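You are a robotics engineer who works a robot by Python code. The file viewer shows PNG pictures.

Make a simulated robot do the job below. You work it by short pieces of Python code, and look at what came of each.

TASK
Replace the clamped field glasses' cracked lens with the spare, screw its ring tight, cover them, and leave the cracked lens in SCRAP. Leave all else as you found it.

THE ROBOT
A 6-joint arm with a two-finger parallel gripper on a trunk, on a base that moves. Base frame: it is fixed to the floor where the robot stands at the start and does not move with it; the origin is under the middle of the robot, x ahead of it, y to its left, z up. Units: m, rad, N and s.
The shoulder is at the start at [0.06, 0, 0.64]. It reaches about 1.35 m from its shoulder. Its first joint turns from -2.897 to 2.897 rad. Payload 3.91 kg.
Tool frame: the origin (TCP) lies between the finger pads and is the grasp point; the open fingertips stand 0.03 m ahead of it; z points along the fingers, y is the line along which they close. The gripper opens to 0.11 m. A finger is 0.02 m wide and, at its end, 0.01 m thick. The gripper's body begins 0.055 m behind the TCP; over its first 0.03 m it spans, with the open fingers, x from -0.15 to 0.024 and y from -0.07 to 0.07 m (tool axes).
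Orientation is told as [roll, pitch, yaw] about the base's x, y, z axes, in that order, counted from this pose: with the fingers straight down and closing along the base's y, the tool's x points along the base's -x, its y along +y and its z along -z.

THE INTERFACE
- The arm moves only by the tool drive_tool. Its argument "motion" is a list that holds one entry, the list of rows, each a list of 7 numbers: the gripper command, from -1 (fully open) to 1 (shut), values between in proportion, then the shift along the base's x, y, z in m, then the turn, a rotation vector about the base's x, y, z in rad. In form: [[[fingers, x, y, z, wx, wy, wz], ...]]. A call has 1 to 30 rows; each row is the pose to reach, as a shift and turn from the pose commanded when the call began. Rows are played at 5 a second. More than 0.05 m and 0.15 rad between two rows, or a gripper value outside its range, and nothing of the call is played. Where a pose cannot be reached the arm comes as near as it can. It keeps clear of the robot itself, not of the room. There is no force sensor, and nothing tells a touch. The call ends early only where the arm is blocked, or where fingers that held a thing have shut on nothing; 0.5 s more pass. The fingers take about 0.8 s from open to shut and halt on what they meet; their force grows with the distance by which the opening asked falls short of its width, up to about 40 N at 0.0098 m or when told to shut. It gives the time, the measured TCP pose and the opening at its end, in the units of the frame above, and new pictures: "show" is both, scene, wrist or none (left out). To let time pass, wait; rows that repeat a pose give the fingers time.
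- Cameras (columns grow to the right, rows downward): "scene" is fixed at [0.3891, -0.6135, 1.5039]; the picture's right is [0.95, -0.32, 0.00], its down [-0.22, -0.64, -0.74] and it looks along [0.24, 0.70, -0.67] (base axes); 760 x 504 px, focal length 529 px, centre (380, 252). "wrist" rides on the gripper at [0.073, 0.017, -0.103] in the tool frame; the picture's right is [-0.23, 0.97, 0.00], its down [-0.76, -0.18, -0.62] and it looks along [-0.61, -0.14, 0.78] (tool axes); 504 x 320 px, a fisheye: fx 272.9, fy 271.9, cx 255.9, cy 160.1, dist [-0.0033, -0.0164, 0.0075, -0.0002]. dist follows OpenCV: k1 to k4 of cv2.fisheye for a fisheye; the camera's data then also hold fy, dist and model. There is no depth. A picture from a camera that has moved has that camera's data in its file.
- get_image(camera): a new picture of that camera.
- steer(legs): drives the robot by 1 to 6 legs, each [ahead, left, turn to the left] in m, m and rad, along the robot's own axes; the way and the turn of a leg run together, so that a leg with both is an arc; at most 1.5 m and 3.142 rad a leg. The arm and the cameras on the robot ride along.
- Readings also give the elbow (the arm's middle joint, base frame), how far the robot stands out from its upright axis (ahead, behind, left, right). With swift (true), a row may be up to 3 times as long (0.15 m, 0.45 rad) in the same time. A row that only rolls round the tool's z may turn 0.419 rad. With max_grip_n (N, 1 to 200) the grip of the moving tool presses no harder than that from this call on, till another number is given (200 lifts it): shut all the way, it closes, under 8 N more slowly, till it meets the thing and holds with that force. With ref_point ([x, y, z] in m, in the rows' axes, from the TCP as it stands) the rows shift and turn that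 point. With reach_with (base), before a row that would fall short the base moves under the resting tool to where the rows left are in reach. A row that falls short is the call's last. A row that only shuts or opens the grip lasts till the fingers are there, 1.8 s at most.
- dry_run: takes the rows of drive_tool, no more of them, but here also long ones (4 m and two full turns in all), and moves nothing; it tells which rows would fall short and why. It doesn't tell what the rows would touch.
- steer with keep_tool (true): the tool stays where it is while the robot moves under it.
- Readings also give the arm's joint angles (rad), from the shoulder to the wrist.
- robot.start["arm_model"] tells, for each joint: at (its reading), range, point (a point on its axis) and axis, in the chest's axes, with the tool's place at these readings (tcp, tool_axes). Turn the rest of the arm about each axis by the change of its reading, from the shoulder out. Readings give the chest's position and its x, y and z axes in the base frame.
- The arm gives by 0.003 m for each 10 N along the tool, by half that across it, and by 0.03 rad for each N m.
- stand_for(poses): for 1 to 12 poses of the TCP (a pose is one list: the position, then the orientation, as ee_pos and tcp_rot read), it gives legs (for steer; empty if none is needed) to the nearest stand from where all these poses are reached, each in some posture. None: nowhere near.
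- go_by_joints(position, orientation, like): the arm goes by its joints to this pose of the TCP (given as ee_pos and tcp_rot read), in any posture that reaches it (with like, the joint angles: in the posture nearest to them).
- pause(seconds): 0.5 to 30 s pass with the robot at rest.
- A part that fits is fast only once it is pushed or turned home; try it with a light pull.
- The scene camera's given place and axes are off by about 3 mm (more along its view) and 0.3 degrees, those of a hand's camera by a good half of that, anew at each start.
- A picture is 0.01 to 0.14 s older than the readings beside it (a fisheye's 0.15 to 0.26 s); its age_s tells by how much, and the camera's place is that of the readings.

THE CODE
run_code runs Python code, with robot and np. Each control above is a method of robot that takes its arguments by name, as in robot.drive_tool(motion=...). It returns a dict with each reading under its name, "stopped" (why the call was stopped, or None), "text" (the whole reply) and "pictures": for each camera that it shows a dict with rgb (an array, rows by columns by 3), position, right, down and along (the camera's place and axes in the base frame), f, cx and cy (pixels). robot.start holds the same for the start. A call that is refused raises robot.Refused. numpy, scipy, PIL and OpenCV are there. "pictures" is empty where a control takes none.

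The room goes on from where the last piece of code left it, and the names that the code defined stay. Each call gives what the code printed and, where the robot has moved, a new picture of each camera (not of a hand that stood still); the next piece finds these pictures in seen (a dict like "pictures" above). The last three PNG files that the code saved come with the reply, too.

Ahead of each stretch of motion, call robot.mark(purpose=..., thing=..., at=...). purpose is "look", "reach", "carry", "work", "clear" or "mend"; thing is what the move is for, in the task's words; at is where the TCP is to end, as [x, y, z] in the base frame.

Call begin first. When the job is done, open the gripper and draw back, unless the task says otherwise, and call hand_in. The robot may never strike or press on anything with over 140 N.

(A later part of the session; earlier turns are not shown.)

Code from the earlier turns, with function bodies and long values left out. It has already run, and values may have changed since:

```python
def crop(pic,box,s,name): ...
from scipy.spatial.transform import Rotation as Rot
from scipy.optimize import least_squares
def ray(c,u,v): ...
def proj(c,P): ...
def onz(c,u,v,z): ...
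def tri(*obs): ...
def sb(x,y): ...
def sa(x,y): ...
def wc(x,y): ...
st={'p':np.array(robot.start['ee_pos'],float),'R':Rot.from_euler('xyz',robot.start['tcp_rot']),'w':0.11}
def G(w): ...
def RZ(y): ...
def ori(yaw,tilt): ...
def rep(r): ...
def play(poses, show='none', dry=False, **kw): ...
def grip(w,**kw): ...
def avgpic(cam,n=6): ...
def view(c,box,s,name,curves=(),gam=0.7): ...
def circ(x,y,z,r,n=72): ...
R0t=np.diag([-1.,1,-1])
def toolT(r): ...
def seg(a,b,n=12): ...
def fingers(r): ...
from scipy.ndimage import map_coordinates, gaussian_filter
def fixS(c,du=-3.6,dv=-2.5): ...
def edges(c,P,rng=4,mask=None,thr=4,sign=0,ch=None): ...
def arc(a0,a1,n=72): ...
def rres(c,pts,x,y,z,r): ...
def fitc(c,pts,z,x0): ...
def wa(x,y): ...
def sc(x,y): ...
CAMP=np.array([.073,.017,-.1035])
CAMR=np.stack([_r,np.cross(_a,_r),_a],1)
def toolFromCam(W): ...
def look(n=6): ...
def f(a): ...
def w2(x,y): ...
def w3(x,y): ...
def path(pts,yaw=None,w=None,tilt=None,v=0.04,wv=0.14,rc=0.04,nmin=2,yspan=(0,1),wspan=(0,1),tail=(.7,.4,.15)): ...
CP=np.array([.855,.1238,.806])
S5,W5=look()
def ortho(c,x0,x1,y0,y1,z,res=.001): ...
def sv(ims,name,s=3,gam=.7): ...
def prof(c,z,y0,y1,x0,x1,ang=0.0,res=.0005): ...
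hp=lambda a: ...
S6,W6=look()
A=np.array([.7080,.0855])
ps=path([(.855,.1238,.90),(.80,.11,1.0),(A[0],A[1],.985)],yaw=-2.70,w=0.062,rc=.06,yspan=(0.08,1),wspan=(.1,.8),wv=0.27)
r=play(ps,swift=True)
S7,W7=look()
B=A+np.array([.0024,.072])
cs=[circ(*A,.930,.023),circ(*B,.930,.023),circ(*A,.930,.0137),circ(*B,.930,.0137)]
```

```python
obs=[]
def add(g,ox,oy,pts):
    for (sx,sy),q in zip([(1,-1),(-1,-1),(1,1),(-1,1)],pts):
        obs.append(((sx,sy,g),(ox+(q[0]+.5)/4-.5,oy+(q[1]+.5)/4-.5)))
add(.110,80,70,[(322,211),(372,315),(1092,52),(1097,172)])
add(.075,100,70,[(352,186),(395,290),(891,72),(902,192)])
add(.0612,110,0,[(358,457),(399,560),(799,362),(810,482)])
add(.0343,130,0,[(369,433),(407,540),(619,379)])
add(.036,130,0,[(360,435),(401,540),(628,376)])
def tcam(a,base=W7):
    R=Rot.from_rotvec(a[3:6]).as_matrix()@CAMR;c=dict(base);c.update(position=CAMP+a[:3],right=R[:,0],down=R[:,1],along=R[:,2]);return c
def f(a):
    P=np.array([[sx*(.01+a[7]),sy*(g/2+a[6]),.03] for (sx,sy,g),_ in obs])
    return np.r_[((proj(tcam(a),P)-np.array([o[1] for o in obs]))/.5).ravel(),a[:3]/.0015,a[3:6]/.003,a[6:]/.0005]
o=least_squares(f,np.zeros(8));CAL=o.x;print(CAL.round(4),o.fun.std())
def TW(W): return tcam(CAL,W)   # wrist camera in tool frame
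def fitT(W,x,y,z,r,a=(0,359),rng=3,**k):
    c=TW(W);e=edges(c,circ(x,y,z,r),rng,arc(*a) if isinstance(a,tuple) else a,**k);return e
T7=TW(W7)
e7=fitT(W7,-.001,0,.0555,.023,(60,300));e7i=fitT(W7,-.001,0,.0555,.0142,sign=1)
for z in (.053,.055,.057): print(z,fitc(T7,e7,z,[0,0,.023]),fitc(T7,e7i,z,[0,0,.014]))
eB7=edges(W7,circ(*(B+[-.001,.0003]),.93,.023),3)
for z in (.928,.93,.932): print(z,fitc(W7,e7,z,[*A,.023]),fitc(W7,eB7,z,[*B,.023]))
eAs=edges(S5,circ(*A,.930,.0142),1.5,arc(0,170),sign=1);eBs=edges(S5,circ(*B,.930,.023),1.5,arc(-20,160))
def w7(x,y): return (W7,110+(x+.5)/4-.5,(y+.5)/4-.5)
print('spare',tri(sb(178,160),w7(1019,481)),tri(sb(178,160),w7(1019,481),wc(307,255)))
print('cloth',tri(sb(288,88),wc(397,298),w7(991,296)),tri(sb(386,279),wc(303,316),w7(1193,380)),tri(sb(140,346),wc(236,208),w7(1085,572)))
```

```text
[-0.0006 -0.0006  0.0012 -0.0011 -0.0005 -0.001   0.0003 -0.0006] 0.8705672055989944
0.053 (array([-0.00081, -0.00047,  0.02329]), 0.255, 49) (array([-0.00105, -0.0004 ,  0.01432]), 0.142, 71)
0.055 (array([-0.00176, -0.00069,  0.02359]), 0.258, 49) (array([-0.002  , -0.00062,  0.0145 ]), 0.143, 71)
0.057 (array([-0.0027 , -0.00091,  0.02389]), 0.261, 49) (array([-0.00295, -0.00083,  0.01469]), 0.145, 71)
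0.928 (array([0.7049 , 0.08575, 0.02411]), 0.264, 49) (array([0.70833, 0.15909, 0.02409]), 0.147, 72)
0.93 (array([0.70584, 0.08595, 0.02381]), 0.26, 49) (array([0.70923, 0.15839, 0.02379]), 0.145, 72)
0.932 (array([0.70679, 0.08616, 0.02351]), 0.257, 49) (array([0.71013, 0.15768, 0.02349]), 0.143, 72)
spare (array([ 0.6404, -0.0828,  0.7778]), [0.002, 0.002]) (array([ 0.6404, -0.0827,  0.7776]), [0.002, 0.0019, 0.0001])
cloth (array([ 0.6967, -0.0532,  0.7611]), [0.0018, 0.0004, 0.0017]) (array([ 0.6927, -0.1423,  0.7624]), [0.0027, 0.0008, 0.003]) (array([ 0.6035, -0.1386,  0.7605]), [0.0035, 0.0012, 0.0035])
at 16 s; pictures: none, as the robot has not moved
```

```python
A=np.array([.7069,.0860])
ps=path([(*A,.943)],v=.015)
ps.append((ps[-1][0],ps[-1][1],ps[-1][2],0.0))
r=play(ps,max_grip_n=200)
S8,W8=look()
def tf(g): return fingers({'ee_pos':[0,0,0],'tcp_rot':Rot.from_matrix(R0t).as_euler('xyz'),'finger_gap':g})
def ringT(W,z=.012):
    e=fitT(W,0,0,z,.0143,sign=1,rng=4)
    e2=fitT(W,0,0,z,.0235,(130,230),rng=4)
    for zz in (z-.002,z,z+.002): print(round(zz,4),fitc(TW(W),e,zz,[0,0,.014]),fitc(TW(W),e2,zz,[0,0,.023]))
ringT(W8)
view(TW(W8),(130,0,390,230),4,'a.png',[circ(0,0,.012,.0235),circ(0,0,.012,.0143)]+tf(r['finger_gap']),.8)
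view(S8,(380,150,460,240),10,'b.png',[],.7)
```

```text
t 17.8 pos [0.7059, 0.0854, 0.9442] rot [0.001, -0.006, -2.701] gap 0.0462 j [-0.133, 0.098, 0.0, 1.691, -0.002, 1.351, 2.833] stop None | cmd [0.7069 0.086  0.943 ] -2.7
cam-tool [0.7065 0.0867 0.9437] [ 4.0000e-04 -1.1000e-03 -2.6997e+00] minus cmd [-0.0004  0.0007  0.0007]
0.01 (array([0.00226, 0.00029, 0.01419]), 0.426, 72) (array([0.00223, 0.00033, 0.02262]), 0.148, 21)
0.012 (array([ 0.00101, -0.     ,  0.01445]), 0.434, 72) (array([9.800e-04, 5.000e-05, 2.302e-02]), 0.151, 21)
0.014 (array([-0.00024, -0.00029,  0.0147 ]), 0.441, 72) (array([-0.00027, -0.00024,  0.02343]), 0.153, 21)
at 18 s; pictures: scene, wrist, a.png, b.png
```

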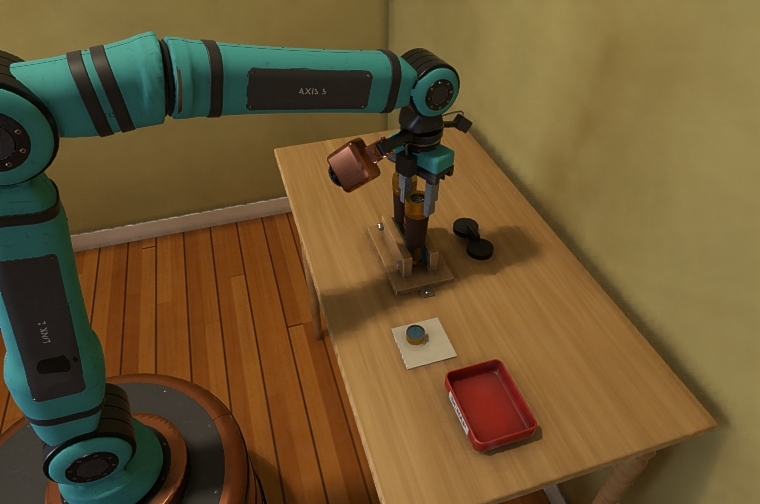

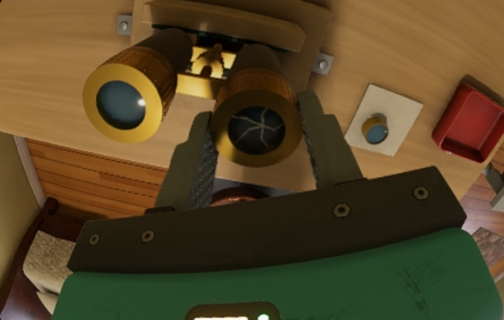

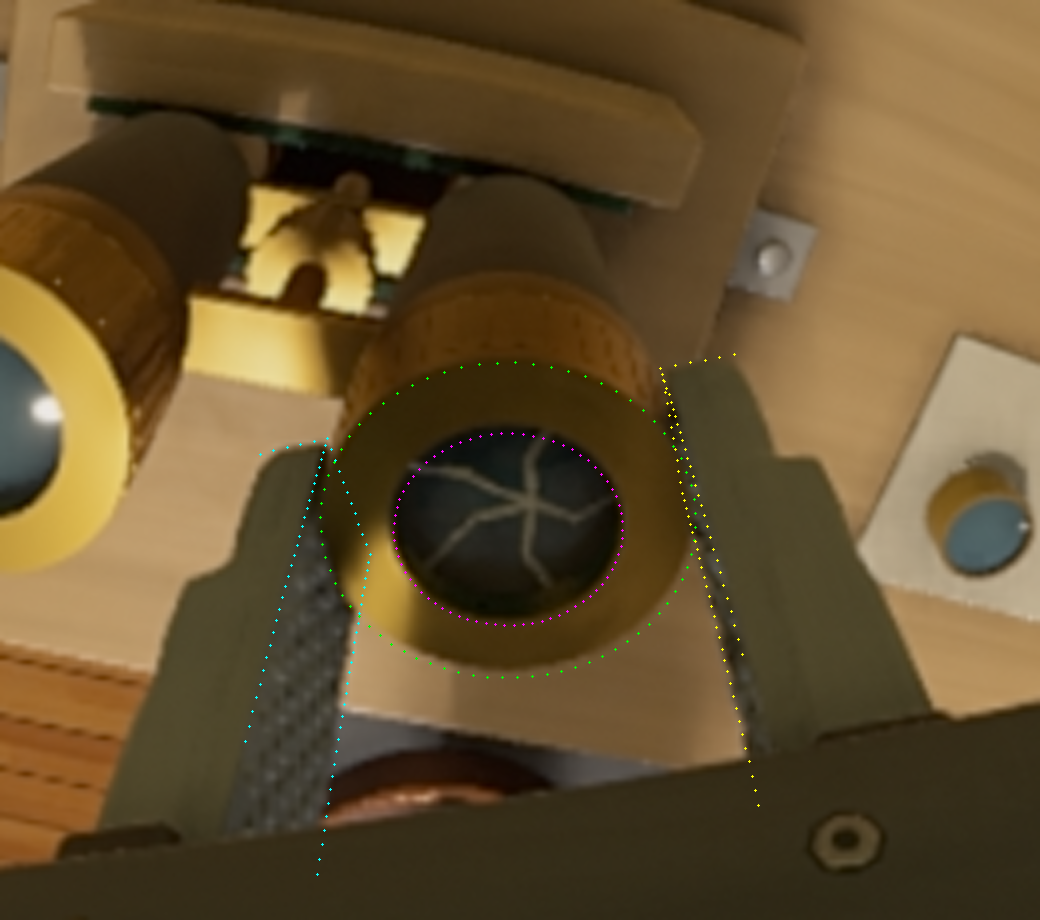

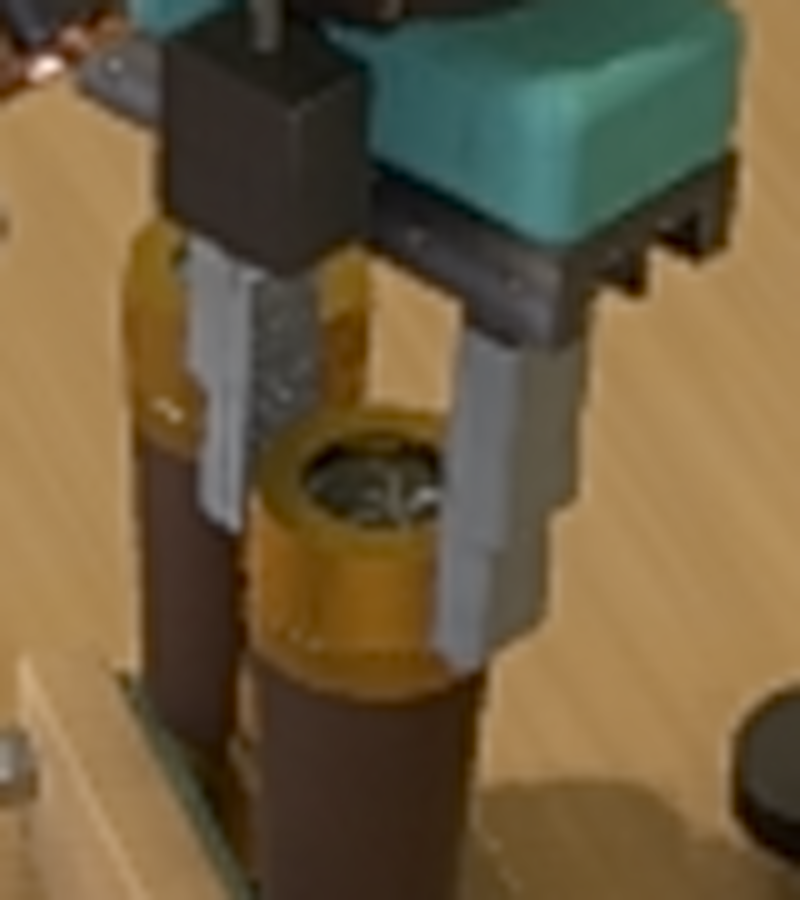

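```python
robot.mark(purpose='work',thing="cracked lens's ring",at=[*A,.946])
ps=path([(*A,.946)],yaw=3.05,wv=.27)
r=play(ps,swift=True)
S9,W9=look()
ringT(W9,.0135)
view(TW(W9),(130,0,390,230),4,'a.png',[circ(0,0,.0135,.0235),circ(0,0,.0135,.0146)],.8)
view(S9,(380,150,460,240),10,'b.png',[],.7)
```

```text
t 23.2 pos [0.7066, 0.0857, 0.9443] rot [0.003, -0.005, 3.052] gap 0.0462 j [-0.133, 0.099, 0.0, 1.688, 0.0, 1.354, -2.92] stop None | cmd [0.7069 0.086  0.946 ] 3.05
cam-tool [0.7071 0.0864 0.9455] [ 1.200e-03 -1.800e-03  3.054e+00] minus cmd [ 0.0002  0.0004 -0.0005]
0.0115 (array([1.380e-03, 3.000e-05, 1.437e-02]), 0.328, 72) (array([1.380e-03, 5.000e-05, 2.295e-02]), 0.133, 21)
0.0135 (array([ 0.00013, -0.00025,  0.01463]), 0.334, 72) (array([ 0.00013, -0.00024,  0.02336]), 0.135, 21)
0.0155 (array([-0.00112, -0.00054,  0.01488]), 0.34, 72) (array([-0.00112, -0.00052,  0.02376]), 0.138, 21)
at 23 s; pictures: scene, wrist, a.png, b.png
```

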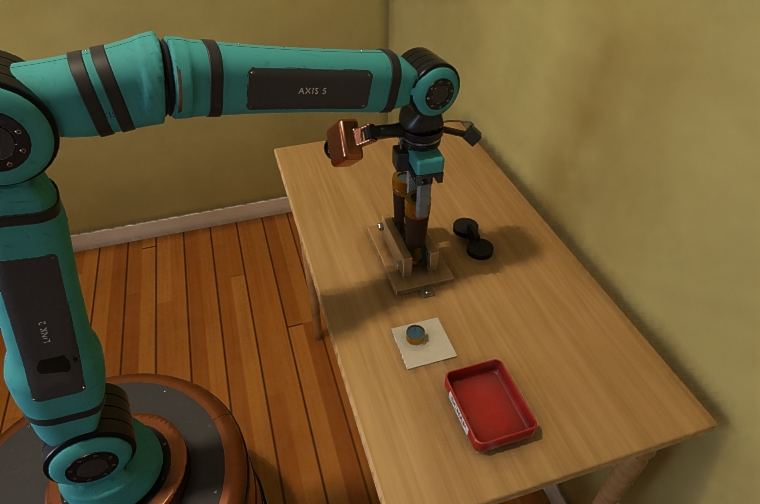

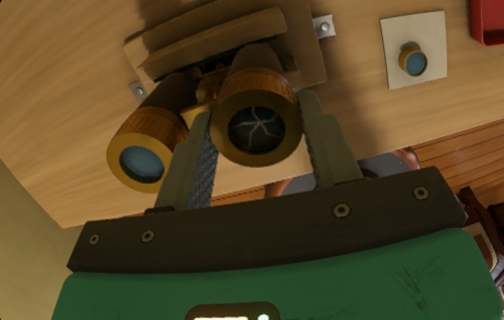

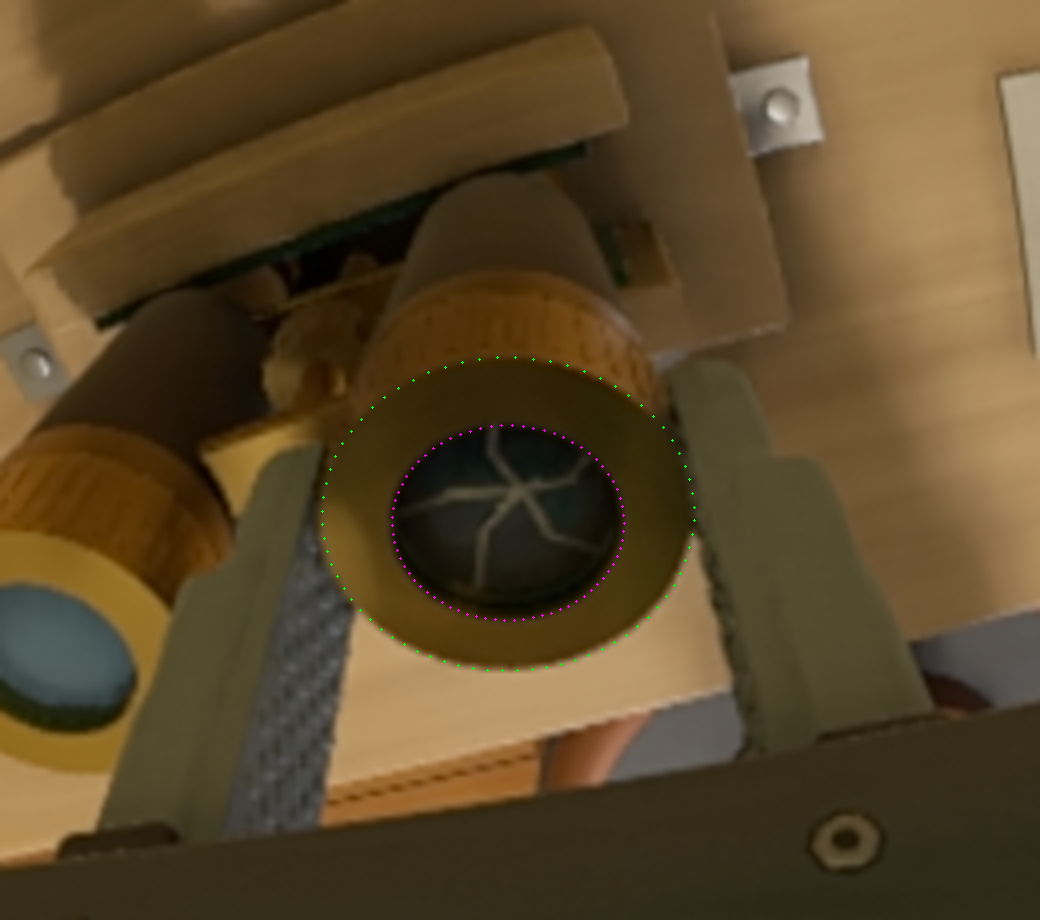

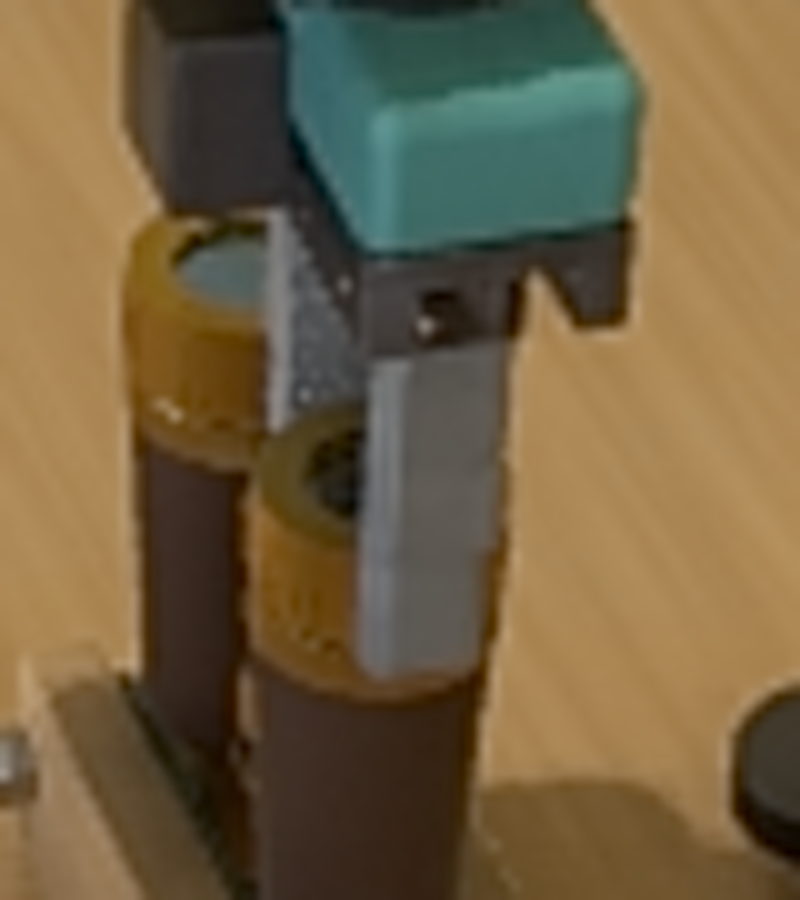

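```python
def shift(a,b,box):
    x0,y0,x1,y1=box
    A_=a['rgbf'].sum(2);B_=b['rgbf'].sum(2);Y,X=np.mgrid[y0:y1,x0:x1]
    sub=B_[max(y0-10,0):y1+10,max(x0-10,0):x1+10];oy,ox=max(y0-10,0),max(x0-10,0)
    o=least_squares(lambda s:(map_coordinates(sub,[Y-oy+s[1],X-ox+s[0]],order=3,mode='nearest')*s[2]+s[3]-A_[Y,X]).ravel(),[0.01,0.01,1,0],diff_step=None,x_scale=[1,1,.1,10]);return o.x[:2].round(2)
print('wrist joint in scene',shift(S8,S9,(415,72,462,112)),' 42mm up =',proj(S8,[*A,1.185])-proj(S8,[*A,1.143]))
for W in (W8,W9):
    e=edges(W,circ(*(A+[.003,.072]),.93,.0235),3)
    c=TW(W);print([ (z,fitc(c,e,z,[0,-.07,.023])[0]) for z in (.0135,)])
```

```text
wrist joint in scene [ 0.19 -0.67]  42mm up = [[  1.74889759 -26.95629754]]
[(0.0135, array([ 0.03305, -0.06424,  0.02353]))]
[(0.0135, array([-0.00144, -0.07017,  0.02173]))]
at 23 s; pictures: none, as the robot has not moved
```

```python
robot.mark(purpose='work',thing="cracked lens's ring",at=[*A,.951])
r=play(path([(*A,.951)],v=.003))
S10,W10=look()
print('rise px',shift(S9,S10,(415,72,462,112)))
ringT(W10,.0135)
view(TW(W10),(130,0,390,230),4,'a.png',[circ(0,0,.0135,.0235),circ(0,0,.0135,.0146)],.8)
view(S10,(380,150,460,240),10,'b.png',[],.7)
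```

```text
t 23.8 pos [0.7066, 0.0857, 0.9443] rot [0.001, -0.006, 3.055] gap 0.0462 j [-0.133, 0.099, 0.0, 1.688, 0.0, 1.358, -2.922] stop None | cmd [0.7069 0.086  0.951 ] 3.05
cam-tool [0.7067 0.0863 0.9449] [-2.0000e-04 -6.2000e-03  3.0543e+00] minus cmd [-0.0002  0.0003 -0.0061]
rise px [ 0.37 -0.1 ]
0.0115 (array([1.400e-03, 3.000e-05, 1.438e-02]), 0.118, 72) (array([1.290e-03, 1.000e-05, 2.286e-02]), 0.138, 21)
0.0135 (array([ 0.00015, -0.00026,  0.01464]), 0.12, 72) (array([ 4.000e-05, -2.800e-04,  2.327e-02]), 0.141, 21)
0.0155 (array([-0.0011 , -0.00055,  0.01489]), 0.122, 72) (array([-0.00121, -0.00057,  0.02367]), 0.143, 21)
at 24 s; pictures: scene, wrist, a.png, b.png
```

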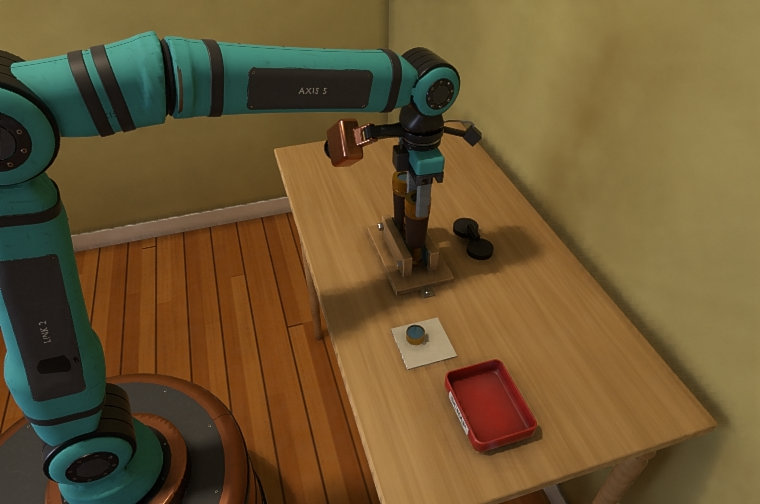

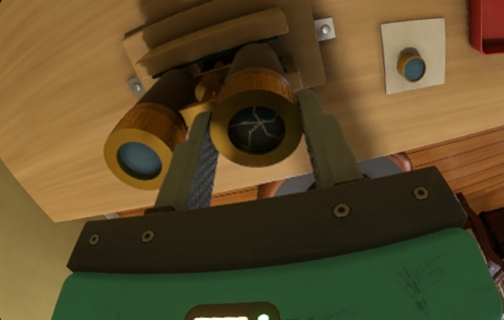

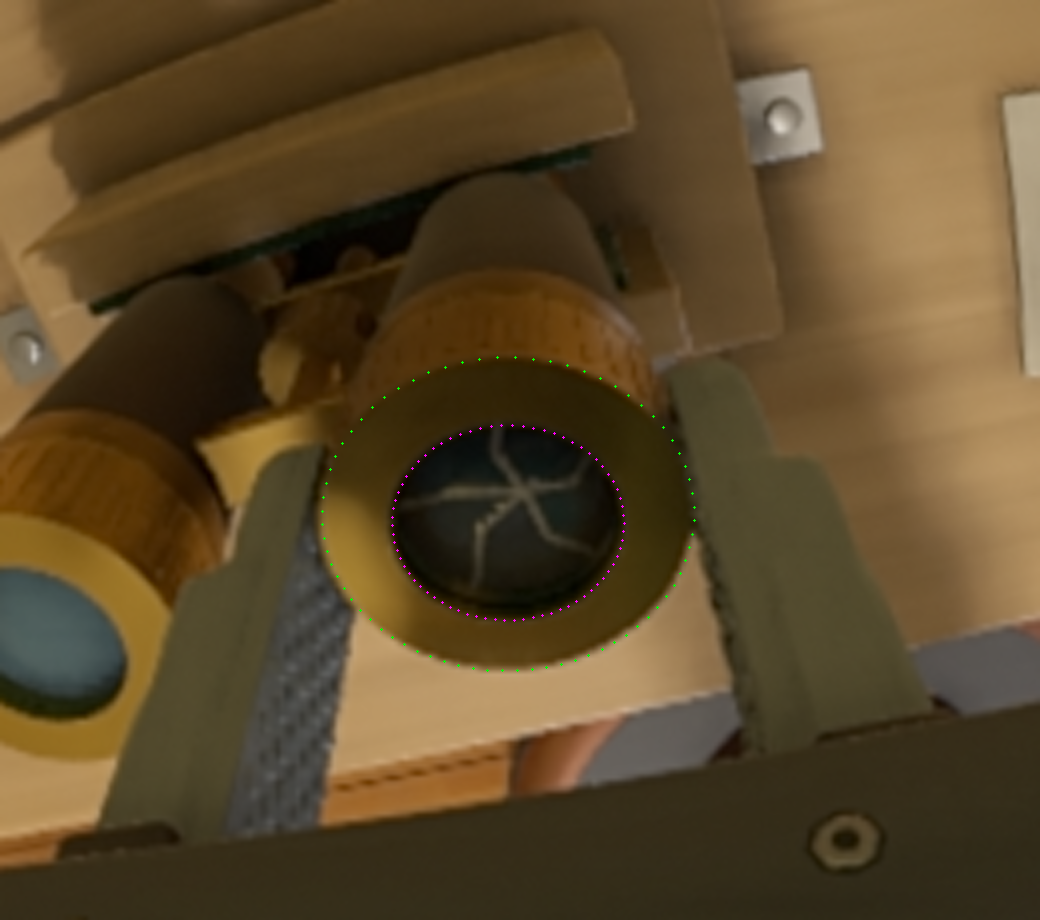

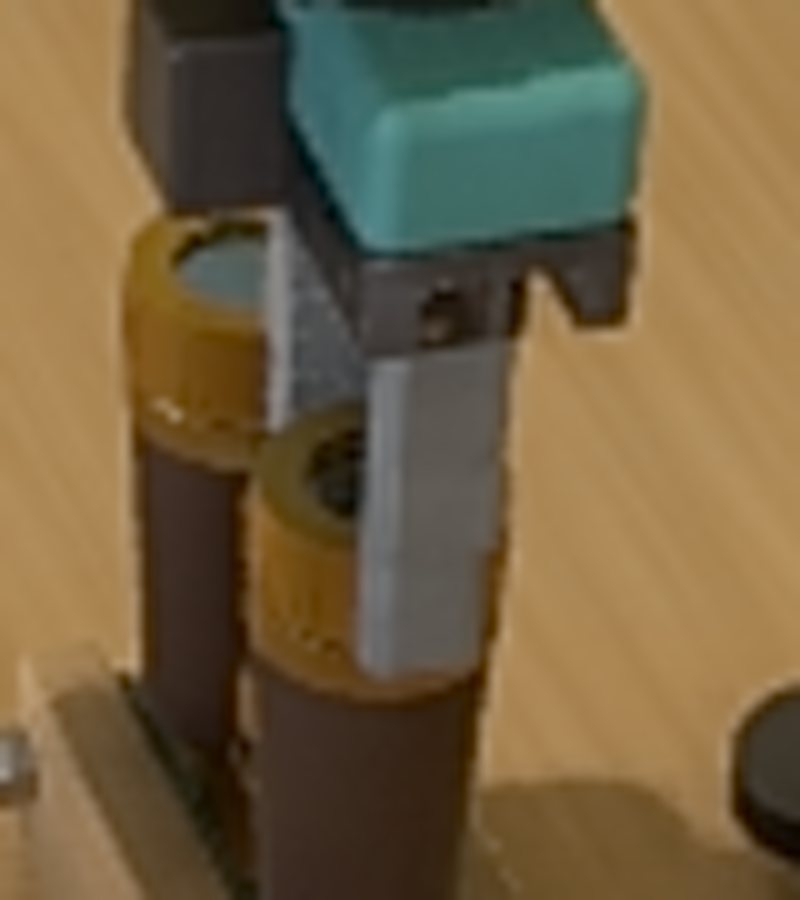

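```python
def addgrip(ps,w): return ps+[(ps[-1][0],ps[-1][1],ps[-1][2],w)]
robot.mark(purpose='reach',thing="cracked lens's ring",at=[*A,.9443])
r=play(addgrip([(np.array([*A,.9443]),st['yaw'],st['tilt'],0.0)],0.058))
r=play(addgrip(path([(*A,.9443)],yaw=-2.70,wv=.40),0.0),swift=True)
S11,W11=look()
ringT(W11,.0135)
```

```text
t 24.6 pos [0.7068, 0.0862, 0.9447] rot [0.001, -0.007, 3.055] gap 0.0583 j [-0.134, 0.101, 0.0, 1.686, 0.0, 1.36, -2.922] stop None | cmd [0.7069 0.086  0.9443] 3.05
t 29.2 pos [0.707, 0.0843, 0.9461] rot [0.004, -0.003, -2.698] gap 0.0458 j [-0.134, 0.098, 0.0, 1.689, -0.003, 1.354, 2.833] stop None | cmd [0.7069 0.086  0.9443] -2.7
cam-tool [0.7065 0.0853 0.9459] [ 2.6000e-03 -3.1000e-03 -2.6966e+00] minus cmd [-0.0004 -0.0007  0.0016]
0.0115 (array([0.00188, 0.00011, 0.01433]), 0.311, 72) (array([0.00206, 0.00013, 0.02303]), 0.093, 21)
0.0135 (array([ 0.00064, -0.00018,  0.01459]), 0.316, 72) (array([ 0.00082, -0.00016,  0.02343]), 0.095, 21)
0.0155 (array([-0.0006 , -0.00046,  0.01484]), 0.322, 72) (array([-0.00041, -0.00044,  0.02384]), 0.096, 21)
at 29 s; pictures: scene, wrist
```

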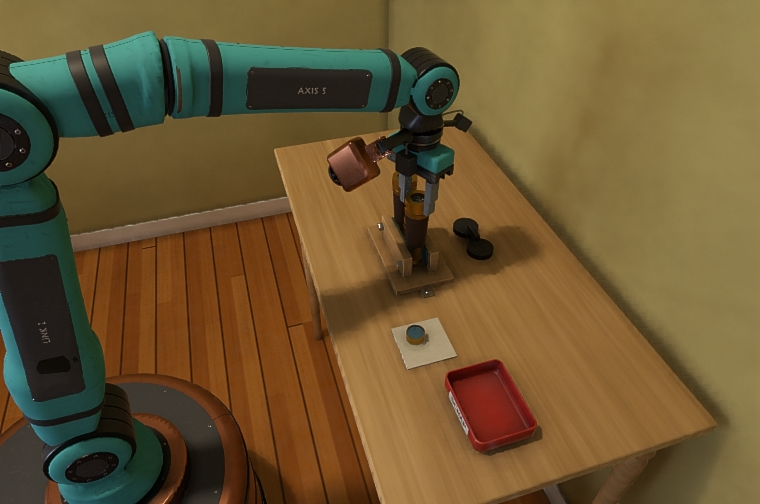

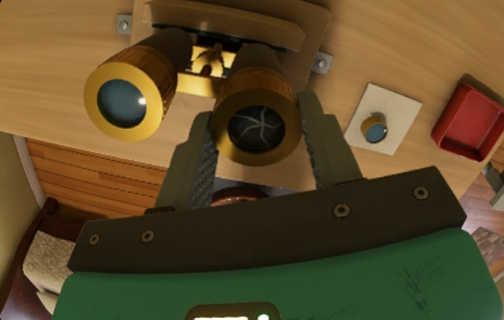

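```python
robot.mark(purpose='work',thing="cracked lens's ring",at=[*A,.950])
r=play(path([(*A,.950)],yaw=0.45,wv=.27,tail=(.7,.35,.08)),swift=True)
S12,W12=look()
print('rise px',shift(S11,S12,(415,72,462,112)),shift(S11,S12,(415,40,462,85)),shift(S8,S11,(415,40,462,85)),shift(S8,S10,(415,40,462,85)))
ringT(W12,.0135)
view(TW(W12),(130,0,390,230),4,'a.png',[circ(0,0,.0135,.0235),circ(0,0,.0135,.0146)],.8)
view(S12,(380,150,460,240),10,'b.png',[],.7)
```

```text
t 32.6 pos [0.7088, 0.0868, 0.9461] rot [0.003, -0.004, 0.444] gap 0.0458 j [-0.133, 0.096, 0.0, 1.688, 0.003, 1.347, -0.314] stop None | cmd [0.7069 0.086  0.95  ] 0.45
cam-tool [0.7094 0.0864 0.9457] [ 0.0034 -0.0046  0.4463] minus cmd [ 0.0025  0.0004 -0.0043]
rise px [ 1.04 -0.19] [ 1.04 -0.14] [-0.16 -1.08] [ 0.57 -0.8 ]
0.0115 (array([1.930e-03, 8.000e-05, 1.432e-02]), 0.098, 72) (array([2.170e-03, 1.000e-05, 2.334e-02]), 0.67, 21)
0.0135 (array([ 0.00069, -0.00021,  0.01457]), 0.099, 72) (array([ 0.00093, -0.00028,  0.02375]), 0.682, 21)
0.0155 (array([-0.00055, -0.0005 ,  0.01482]), 0.101, 72) (array([-0.0003 , -0.00057,  0.02416]), 0.694, 21)
at 33 s; pictures: scene, wrist, a.png, b.png
```

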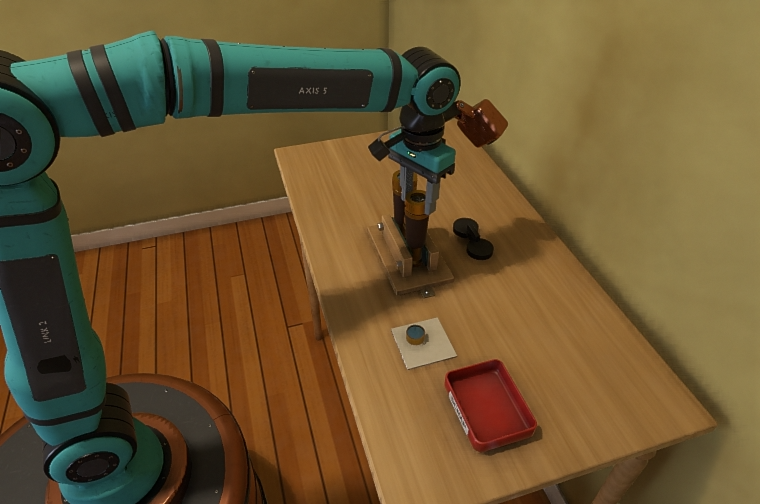

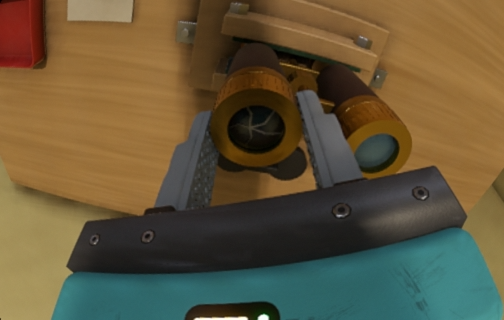

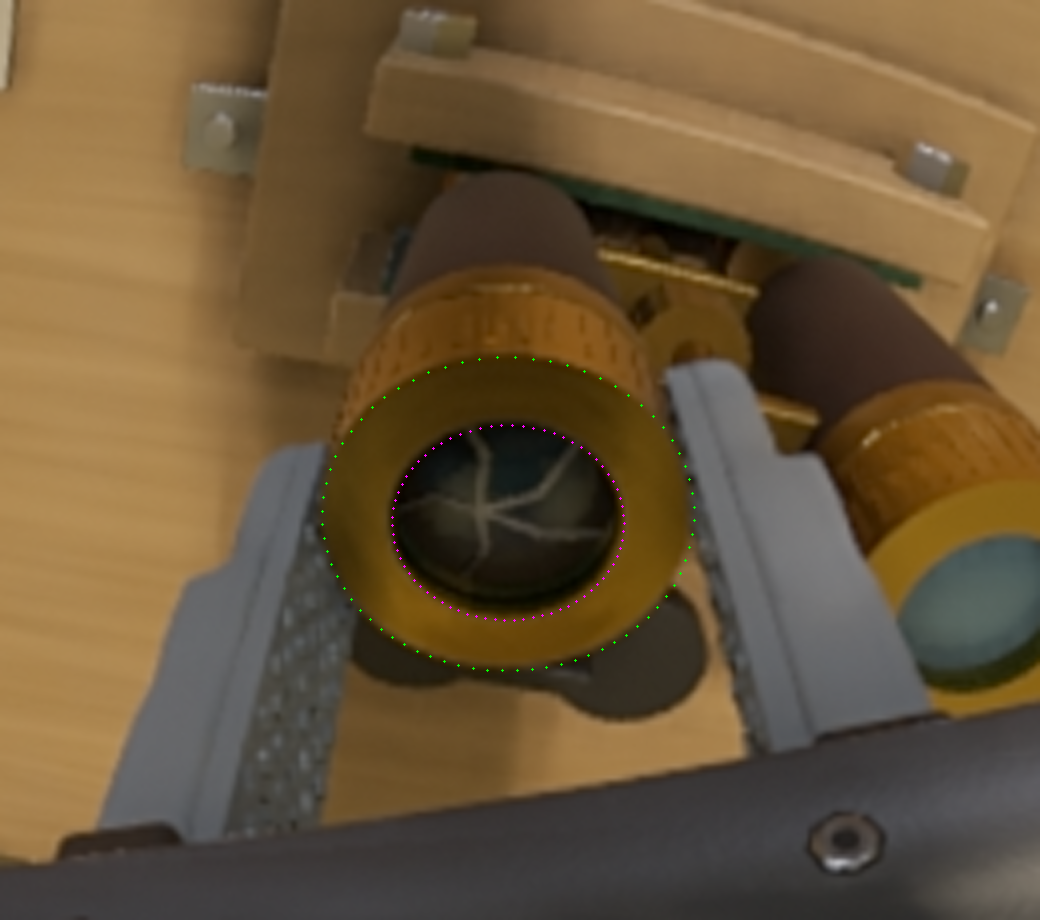

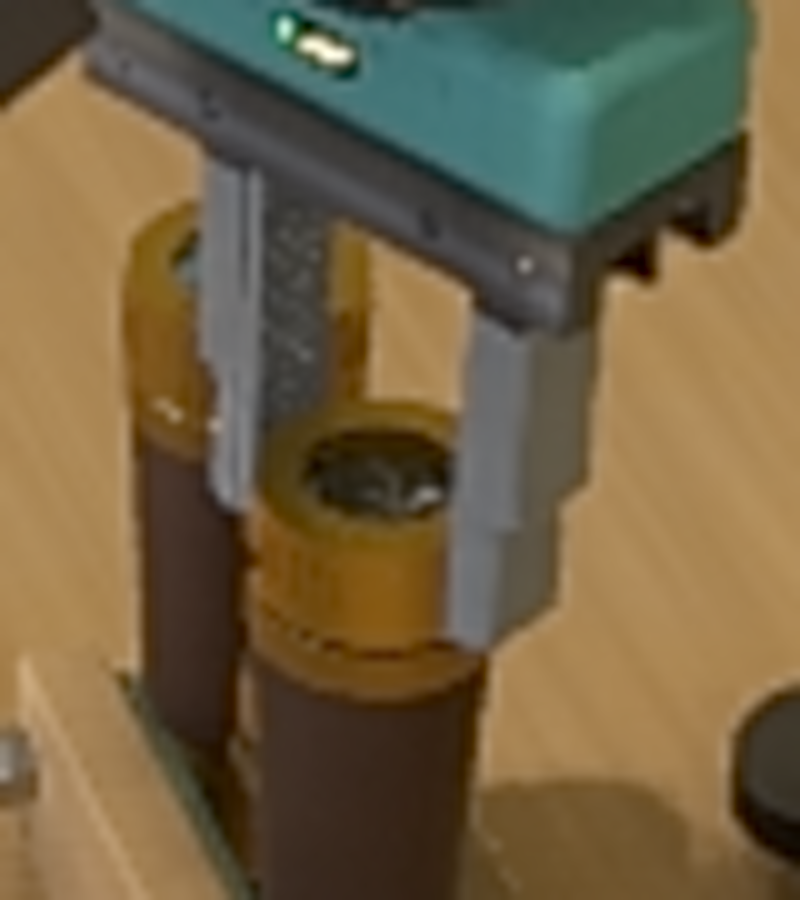

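```python
A=np.array([.7076,.0859])
r=play(path([(.7070,.086,.950)],yaw=3.05,wv=.27,tail=(.7,.35,.08)),swift=True)
S13,W13=look()
print('rise px',shift(S11,S13,(415,40,462,85)))
ringT(W13,.0135)
view(TW(W13),(130,0,390,230),4,'a.png',[circ(0,0,.0135,.0235),circ(0,0,.0135,.0146)],.8)
view(S13,(380,150,460,240),10,'b.png',[],.7)
```

```text
t 35.5 pos [0.7067, 0.0852, 0.9478] rot [0.0, -0.009, 3.045] gap 0.0458 j [-0.133, 0.099, 0.0, 1.684, 0.0, 1.363, -2.913] stop None | cmd [0.707 0.086 0.95 ] 3.05
cam-tool [0.7073 0.0864 0.9463] [ 2.4000e-03 -6.1000e-03  3.0481e+00] minus cmd [ 0.0003  0.0004 -0.0037]
rise px [ 0.88 -0.78]
0.0115 (array([1.970e-03, 5.000e-05, 1.427e-02]), 0.132, 72) (array([0.00195, 0.00014, 0.02281]), 0.087, 21)
0.0135 (array([ 0.00073, -0.00024,  0.01452]), 0.134, 72) (array([ 0.00071, -0.00015,  0.02321]), 0.089, 21)
0.0155 (array([-0.0005 , -0.00053,  0.01477]), 0.136, 72) (array([-0.00053, -0.00043,  0.02361]), 0.09, 21)
at 36 s; pictures: scene, wrist, a.png, b.png
```

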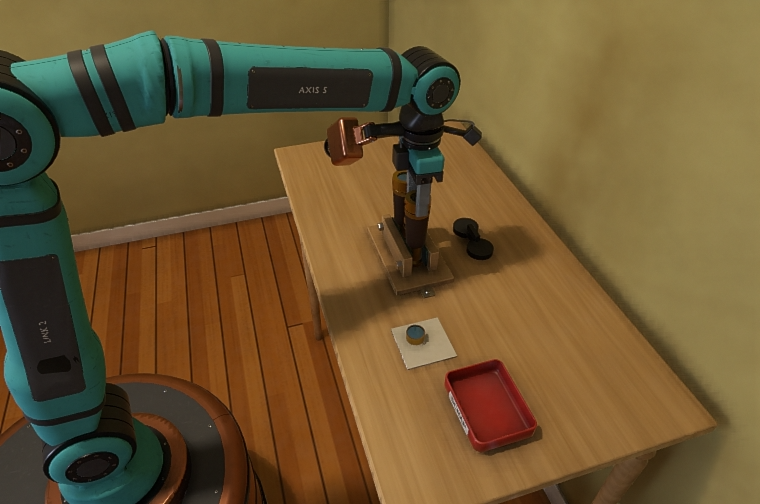

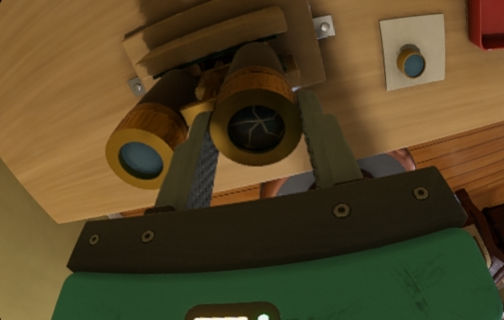

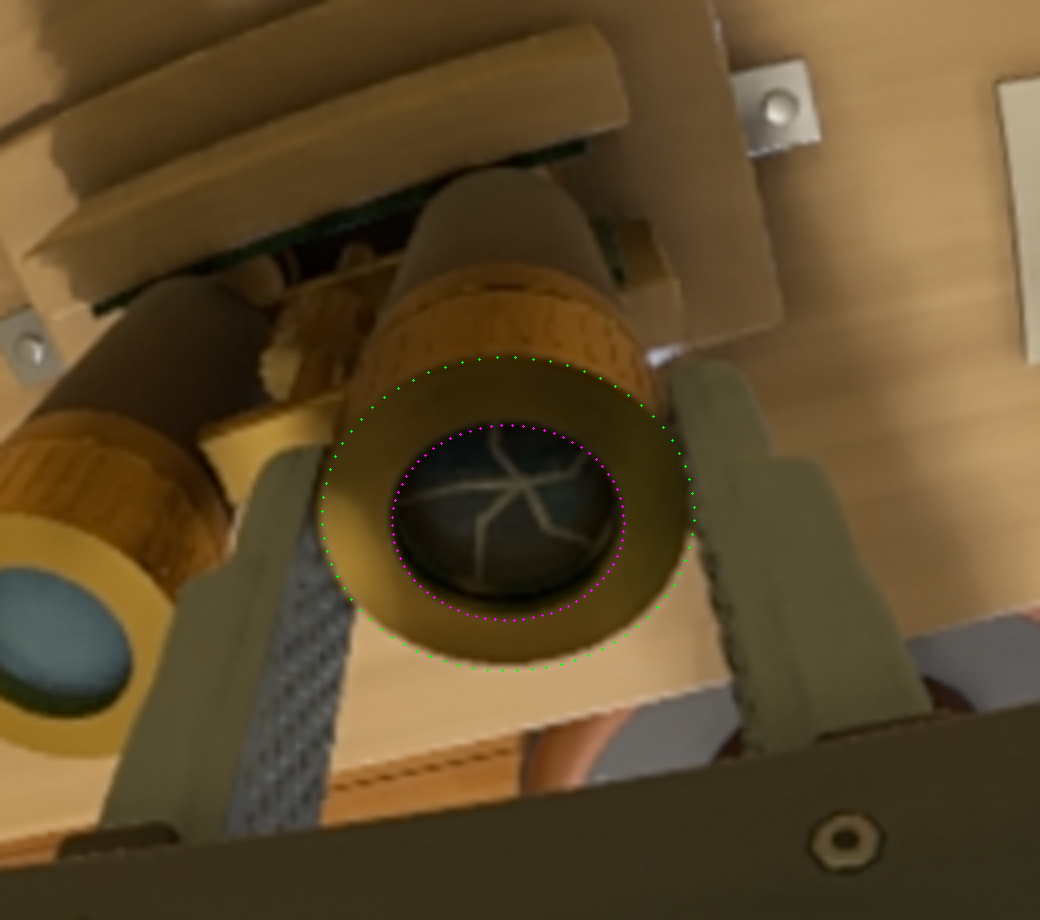

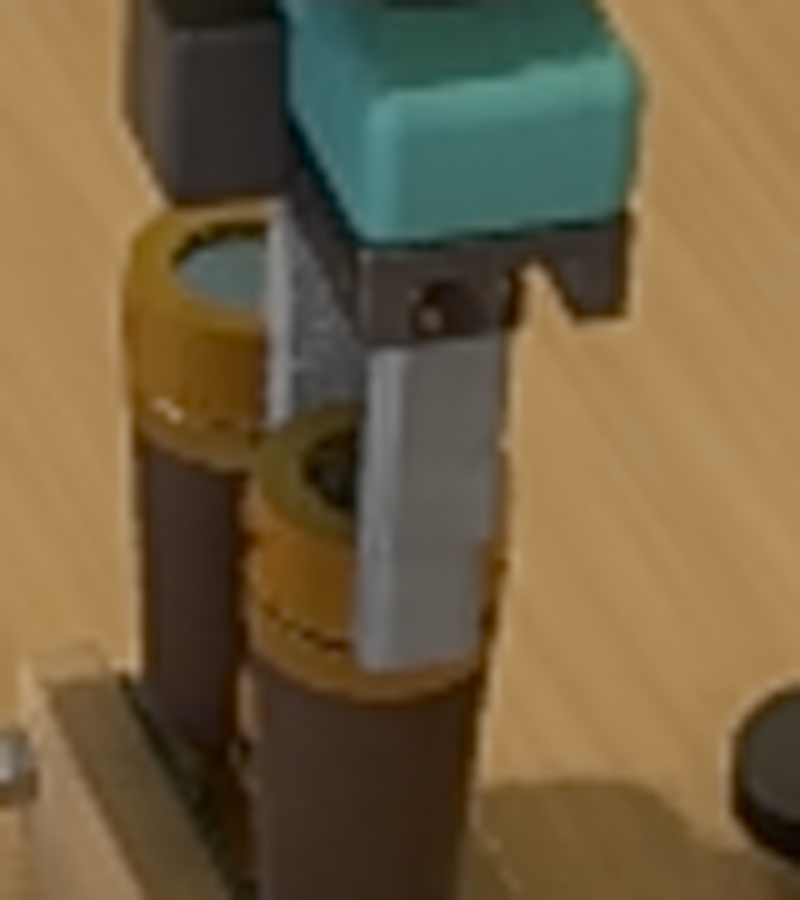

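```python
robot.mark(purpose='reach',thing="cracked lens's ring",at=[*A,.9455])
r=play(addgrip([(np.array([*A,.9455]),st['yaw'],st['tilt'],0.0)],0.058))
r=play(addgrip(path([(*A,.9455)],yaw=-2.70,wv=.40),0.0),swift=True)
S14,W14=look()
ringT(W14,.0135)
robot.mark(purpose='work',thing="cracked lens's ring",at=[*A,.952])
r=play(path([(*A,.952)],yaw=0.45,wv=.27,tail=(.7,.35,.08)),swift=True)
S15,W15=look()
print('rise px',shift(S14,S15,(415,40,462,85)))
ringT(W15,.0135)
view(TW(W15),(130,0,390,230),4,'a.png',[circ(0,0,.0135,.0235),circ(0,0,.0135,.0146)],.8)
view(S15,(380,150,460,240),10,'b.png',[],.7)
```

```text
t 36.2 pos [0.7082, 0.0857, 0.9472] rot [0.0, -0.011, 3.045] gap 0.0578 j [-0.131, 0.103, 0.0, 1.679, 0.0, 1.367, -2.915] stop None | cmd [0.7076 0.0859 0.9455] 3.05
t 40.7 pos [0.7072, 0.0852, 0.9472] rot [-0.002, -0.006, -2.697] gap 0.046 j [-0.133, 0.099, 0.0, 1.684, -0.002, 1.36, 2.831] stop None | cmd [0.7076 0.0859 0.9455] -2.7
cam-tool [0.7075 0.0858 0.9473] [-5.0000e-04 -5.0000e-03 -2.6949e+00] minus cmd [-0.0001 -0.0001  0.0018]
0.0115 (array([0.00102, 0.00015, 0.01428]), 0.368, 72) (array([0.00091, 0.00024, 0.02279]), 0.093, 21)
0.0135 (array([-0.00023, -0.00013,  0.01453]), 0.374, 72) (array([-3.500e-04, -4.000e-05,  2.319e-02]), 0.095, 21)
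0.0155 (array([-0.00148, -0.00042,  0.01478]), 0.381, 72) (array([-0.0016 , -0.00033,  0.02359]), 0.097, 21)
t 44.1 pos [0.7076, 0.0877, 0.9475] rot [-0.002, -0.009, 0.454] gap 0.046 j [-0.133, 0.094, 0.0, 1.688, 0.002, 1.347, -0.325] stop None | cmd [0.7076 0.0859 0.952 ] 0.45
cam-tool [0.7091 0.0864 0.947 ] [-0.0014 -0.0064  0.4569] minus cmd [ 0.0015  0.0005 -0.005 ]
rise px [-0.83  0.12]
0.0115 (array([0.00101, 0.00015, 0.01428]), 0.096, 72) (array([9.300e-04, 9.000e-05, 2.302e-02]), 0.584, 21)
0.0135 (array([-0.00025, -0.00014,  0.01453]), 0.098, 72) (array([-0.00032, -0.00019,  0.02343]), 0.594, 21)
0.0155 (array([-0.0015 , -0.00042,  0.01478]), 0.099, 72) (array([-0.00158, -0.00048,  0.02383]), 0.605, 21)
at 44 s; pictures: scene, wrist, a.png, b.png
```

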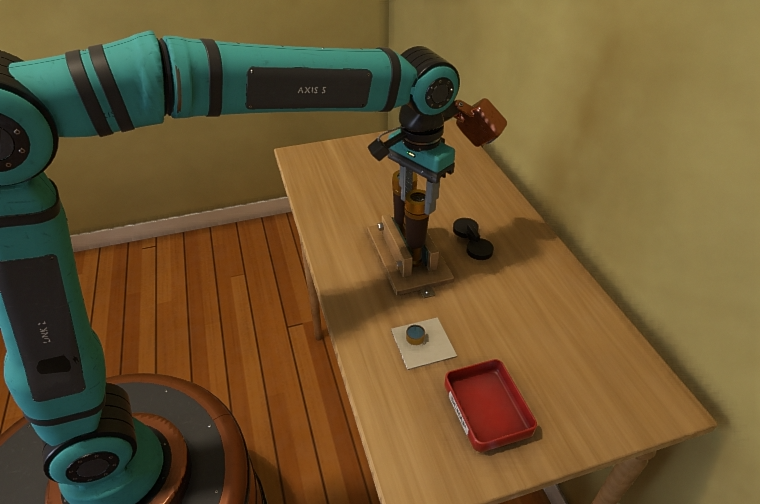

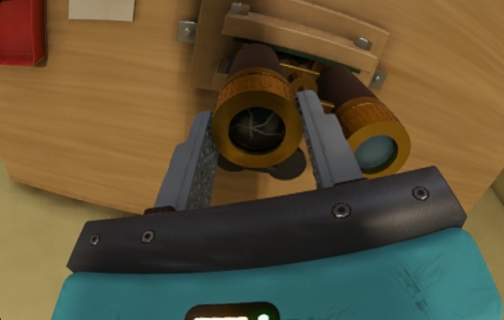

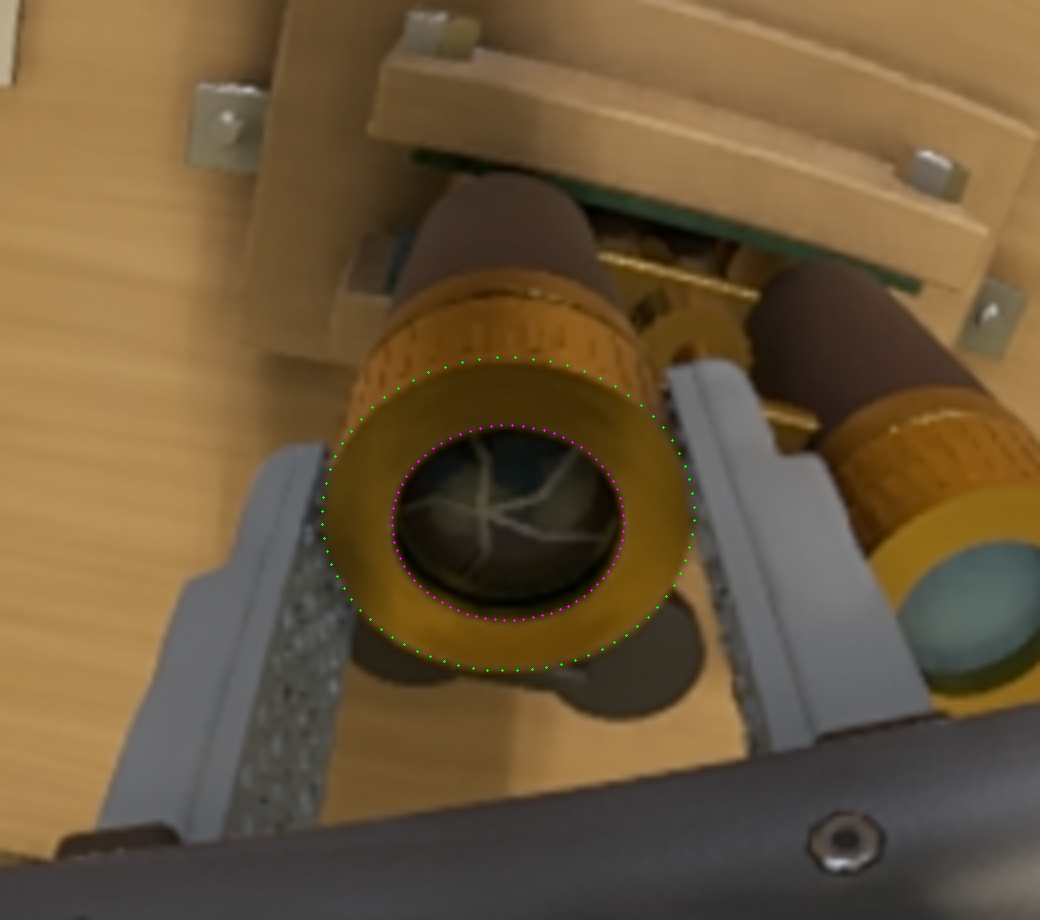

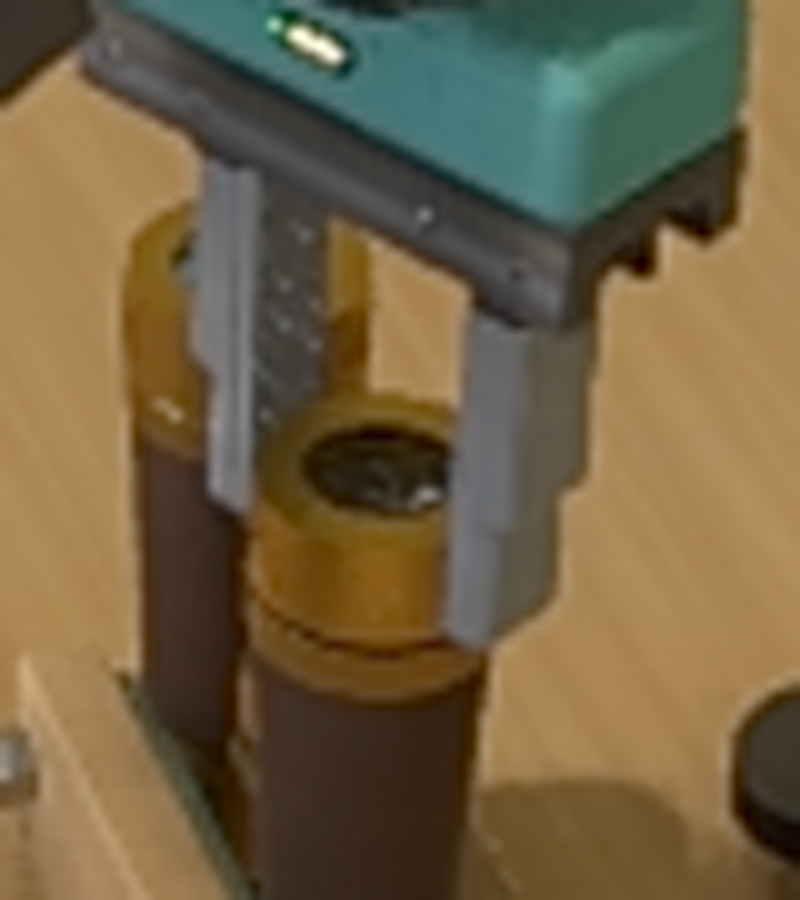

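```python
r=play(path([(*A,.953)],yaw=3.05,wv=.27,tail=(.7,.35,.08)),swift=True)
S16,W16=look()
print('rise px',shift(S14,S16,(415,40,462,85)),shift(S13,S16,(415,40,462,85)),shift(S10,S13,(415,40,462,85)))
ringT(W16,.0135)
view(TW(W16),(130,0,390,230),4,'a.png',[circ(0,0,.0135,.0235),circ(0,0,.0135,.0146)],.8)
view(S16,(380,150,460,240),10,'b.png',[],.7)
```

```text
t 46.9 pos [0.7073, 0.0864, 0.9476] rot [0.0, -0.008, 3.05] gap 0.046 j [-0.133, 0.099, 0.0, 1.682, 0.002, 1.363, -2.92] stop None | cmd [0.7076 0.0859 0.953 ] 3.05
cam-tool [0.7074 0.0858 0.9472] [ 8.0000e-04 -7.4000e-03  3.0528e+00] minus cmd [-0.0002 -0.0001 -0.0058]
rise px [ 0.44 -0.43] [ 0.64 -0.52] [ 0.14 -1.08]
0.0115 (array([0.00105, 0.00017, 0.01428]), 0.313, 72) (array([0.00091, 0.00016, 0.0227 ]), 0.107, 21)
0.0135 (array([-0.0002 , -0.00011,  0.01453]), 0.319, 72) (array([-0.00035, -0.00012,  0.0231 ]), 0.109, 21)
0.0155 (array([-0.00146, -0.0004 ,  0.01478]), 0.324, 72) (array([-0.00161, -0.00041,  0.0235 ]), 0.111, 21)
at 47 s; pictures: scene, wrist, a.png, b.png
```

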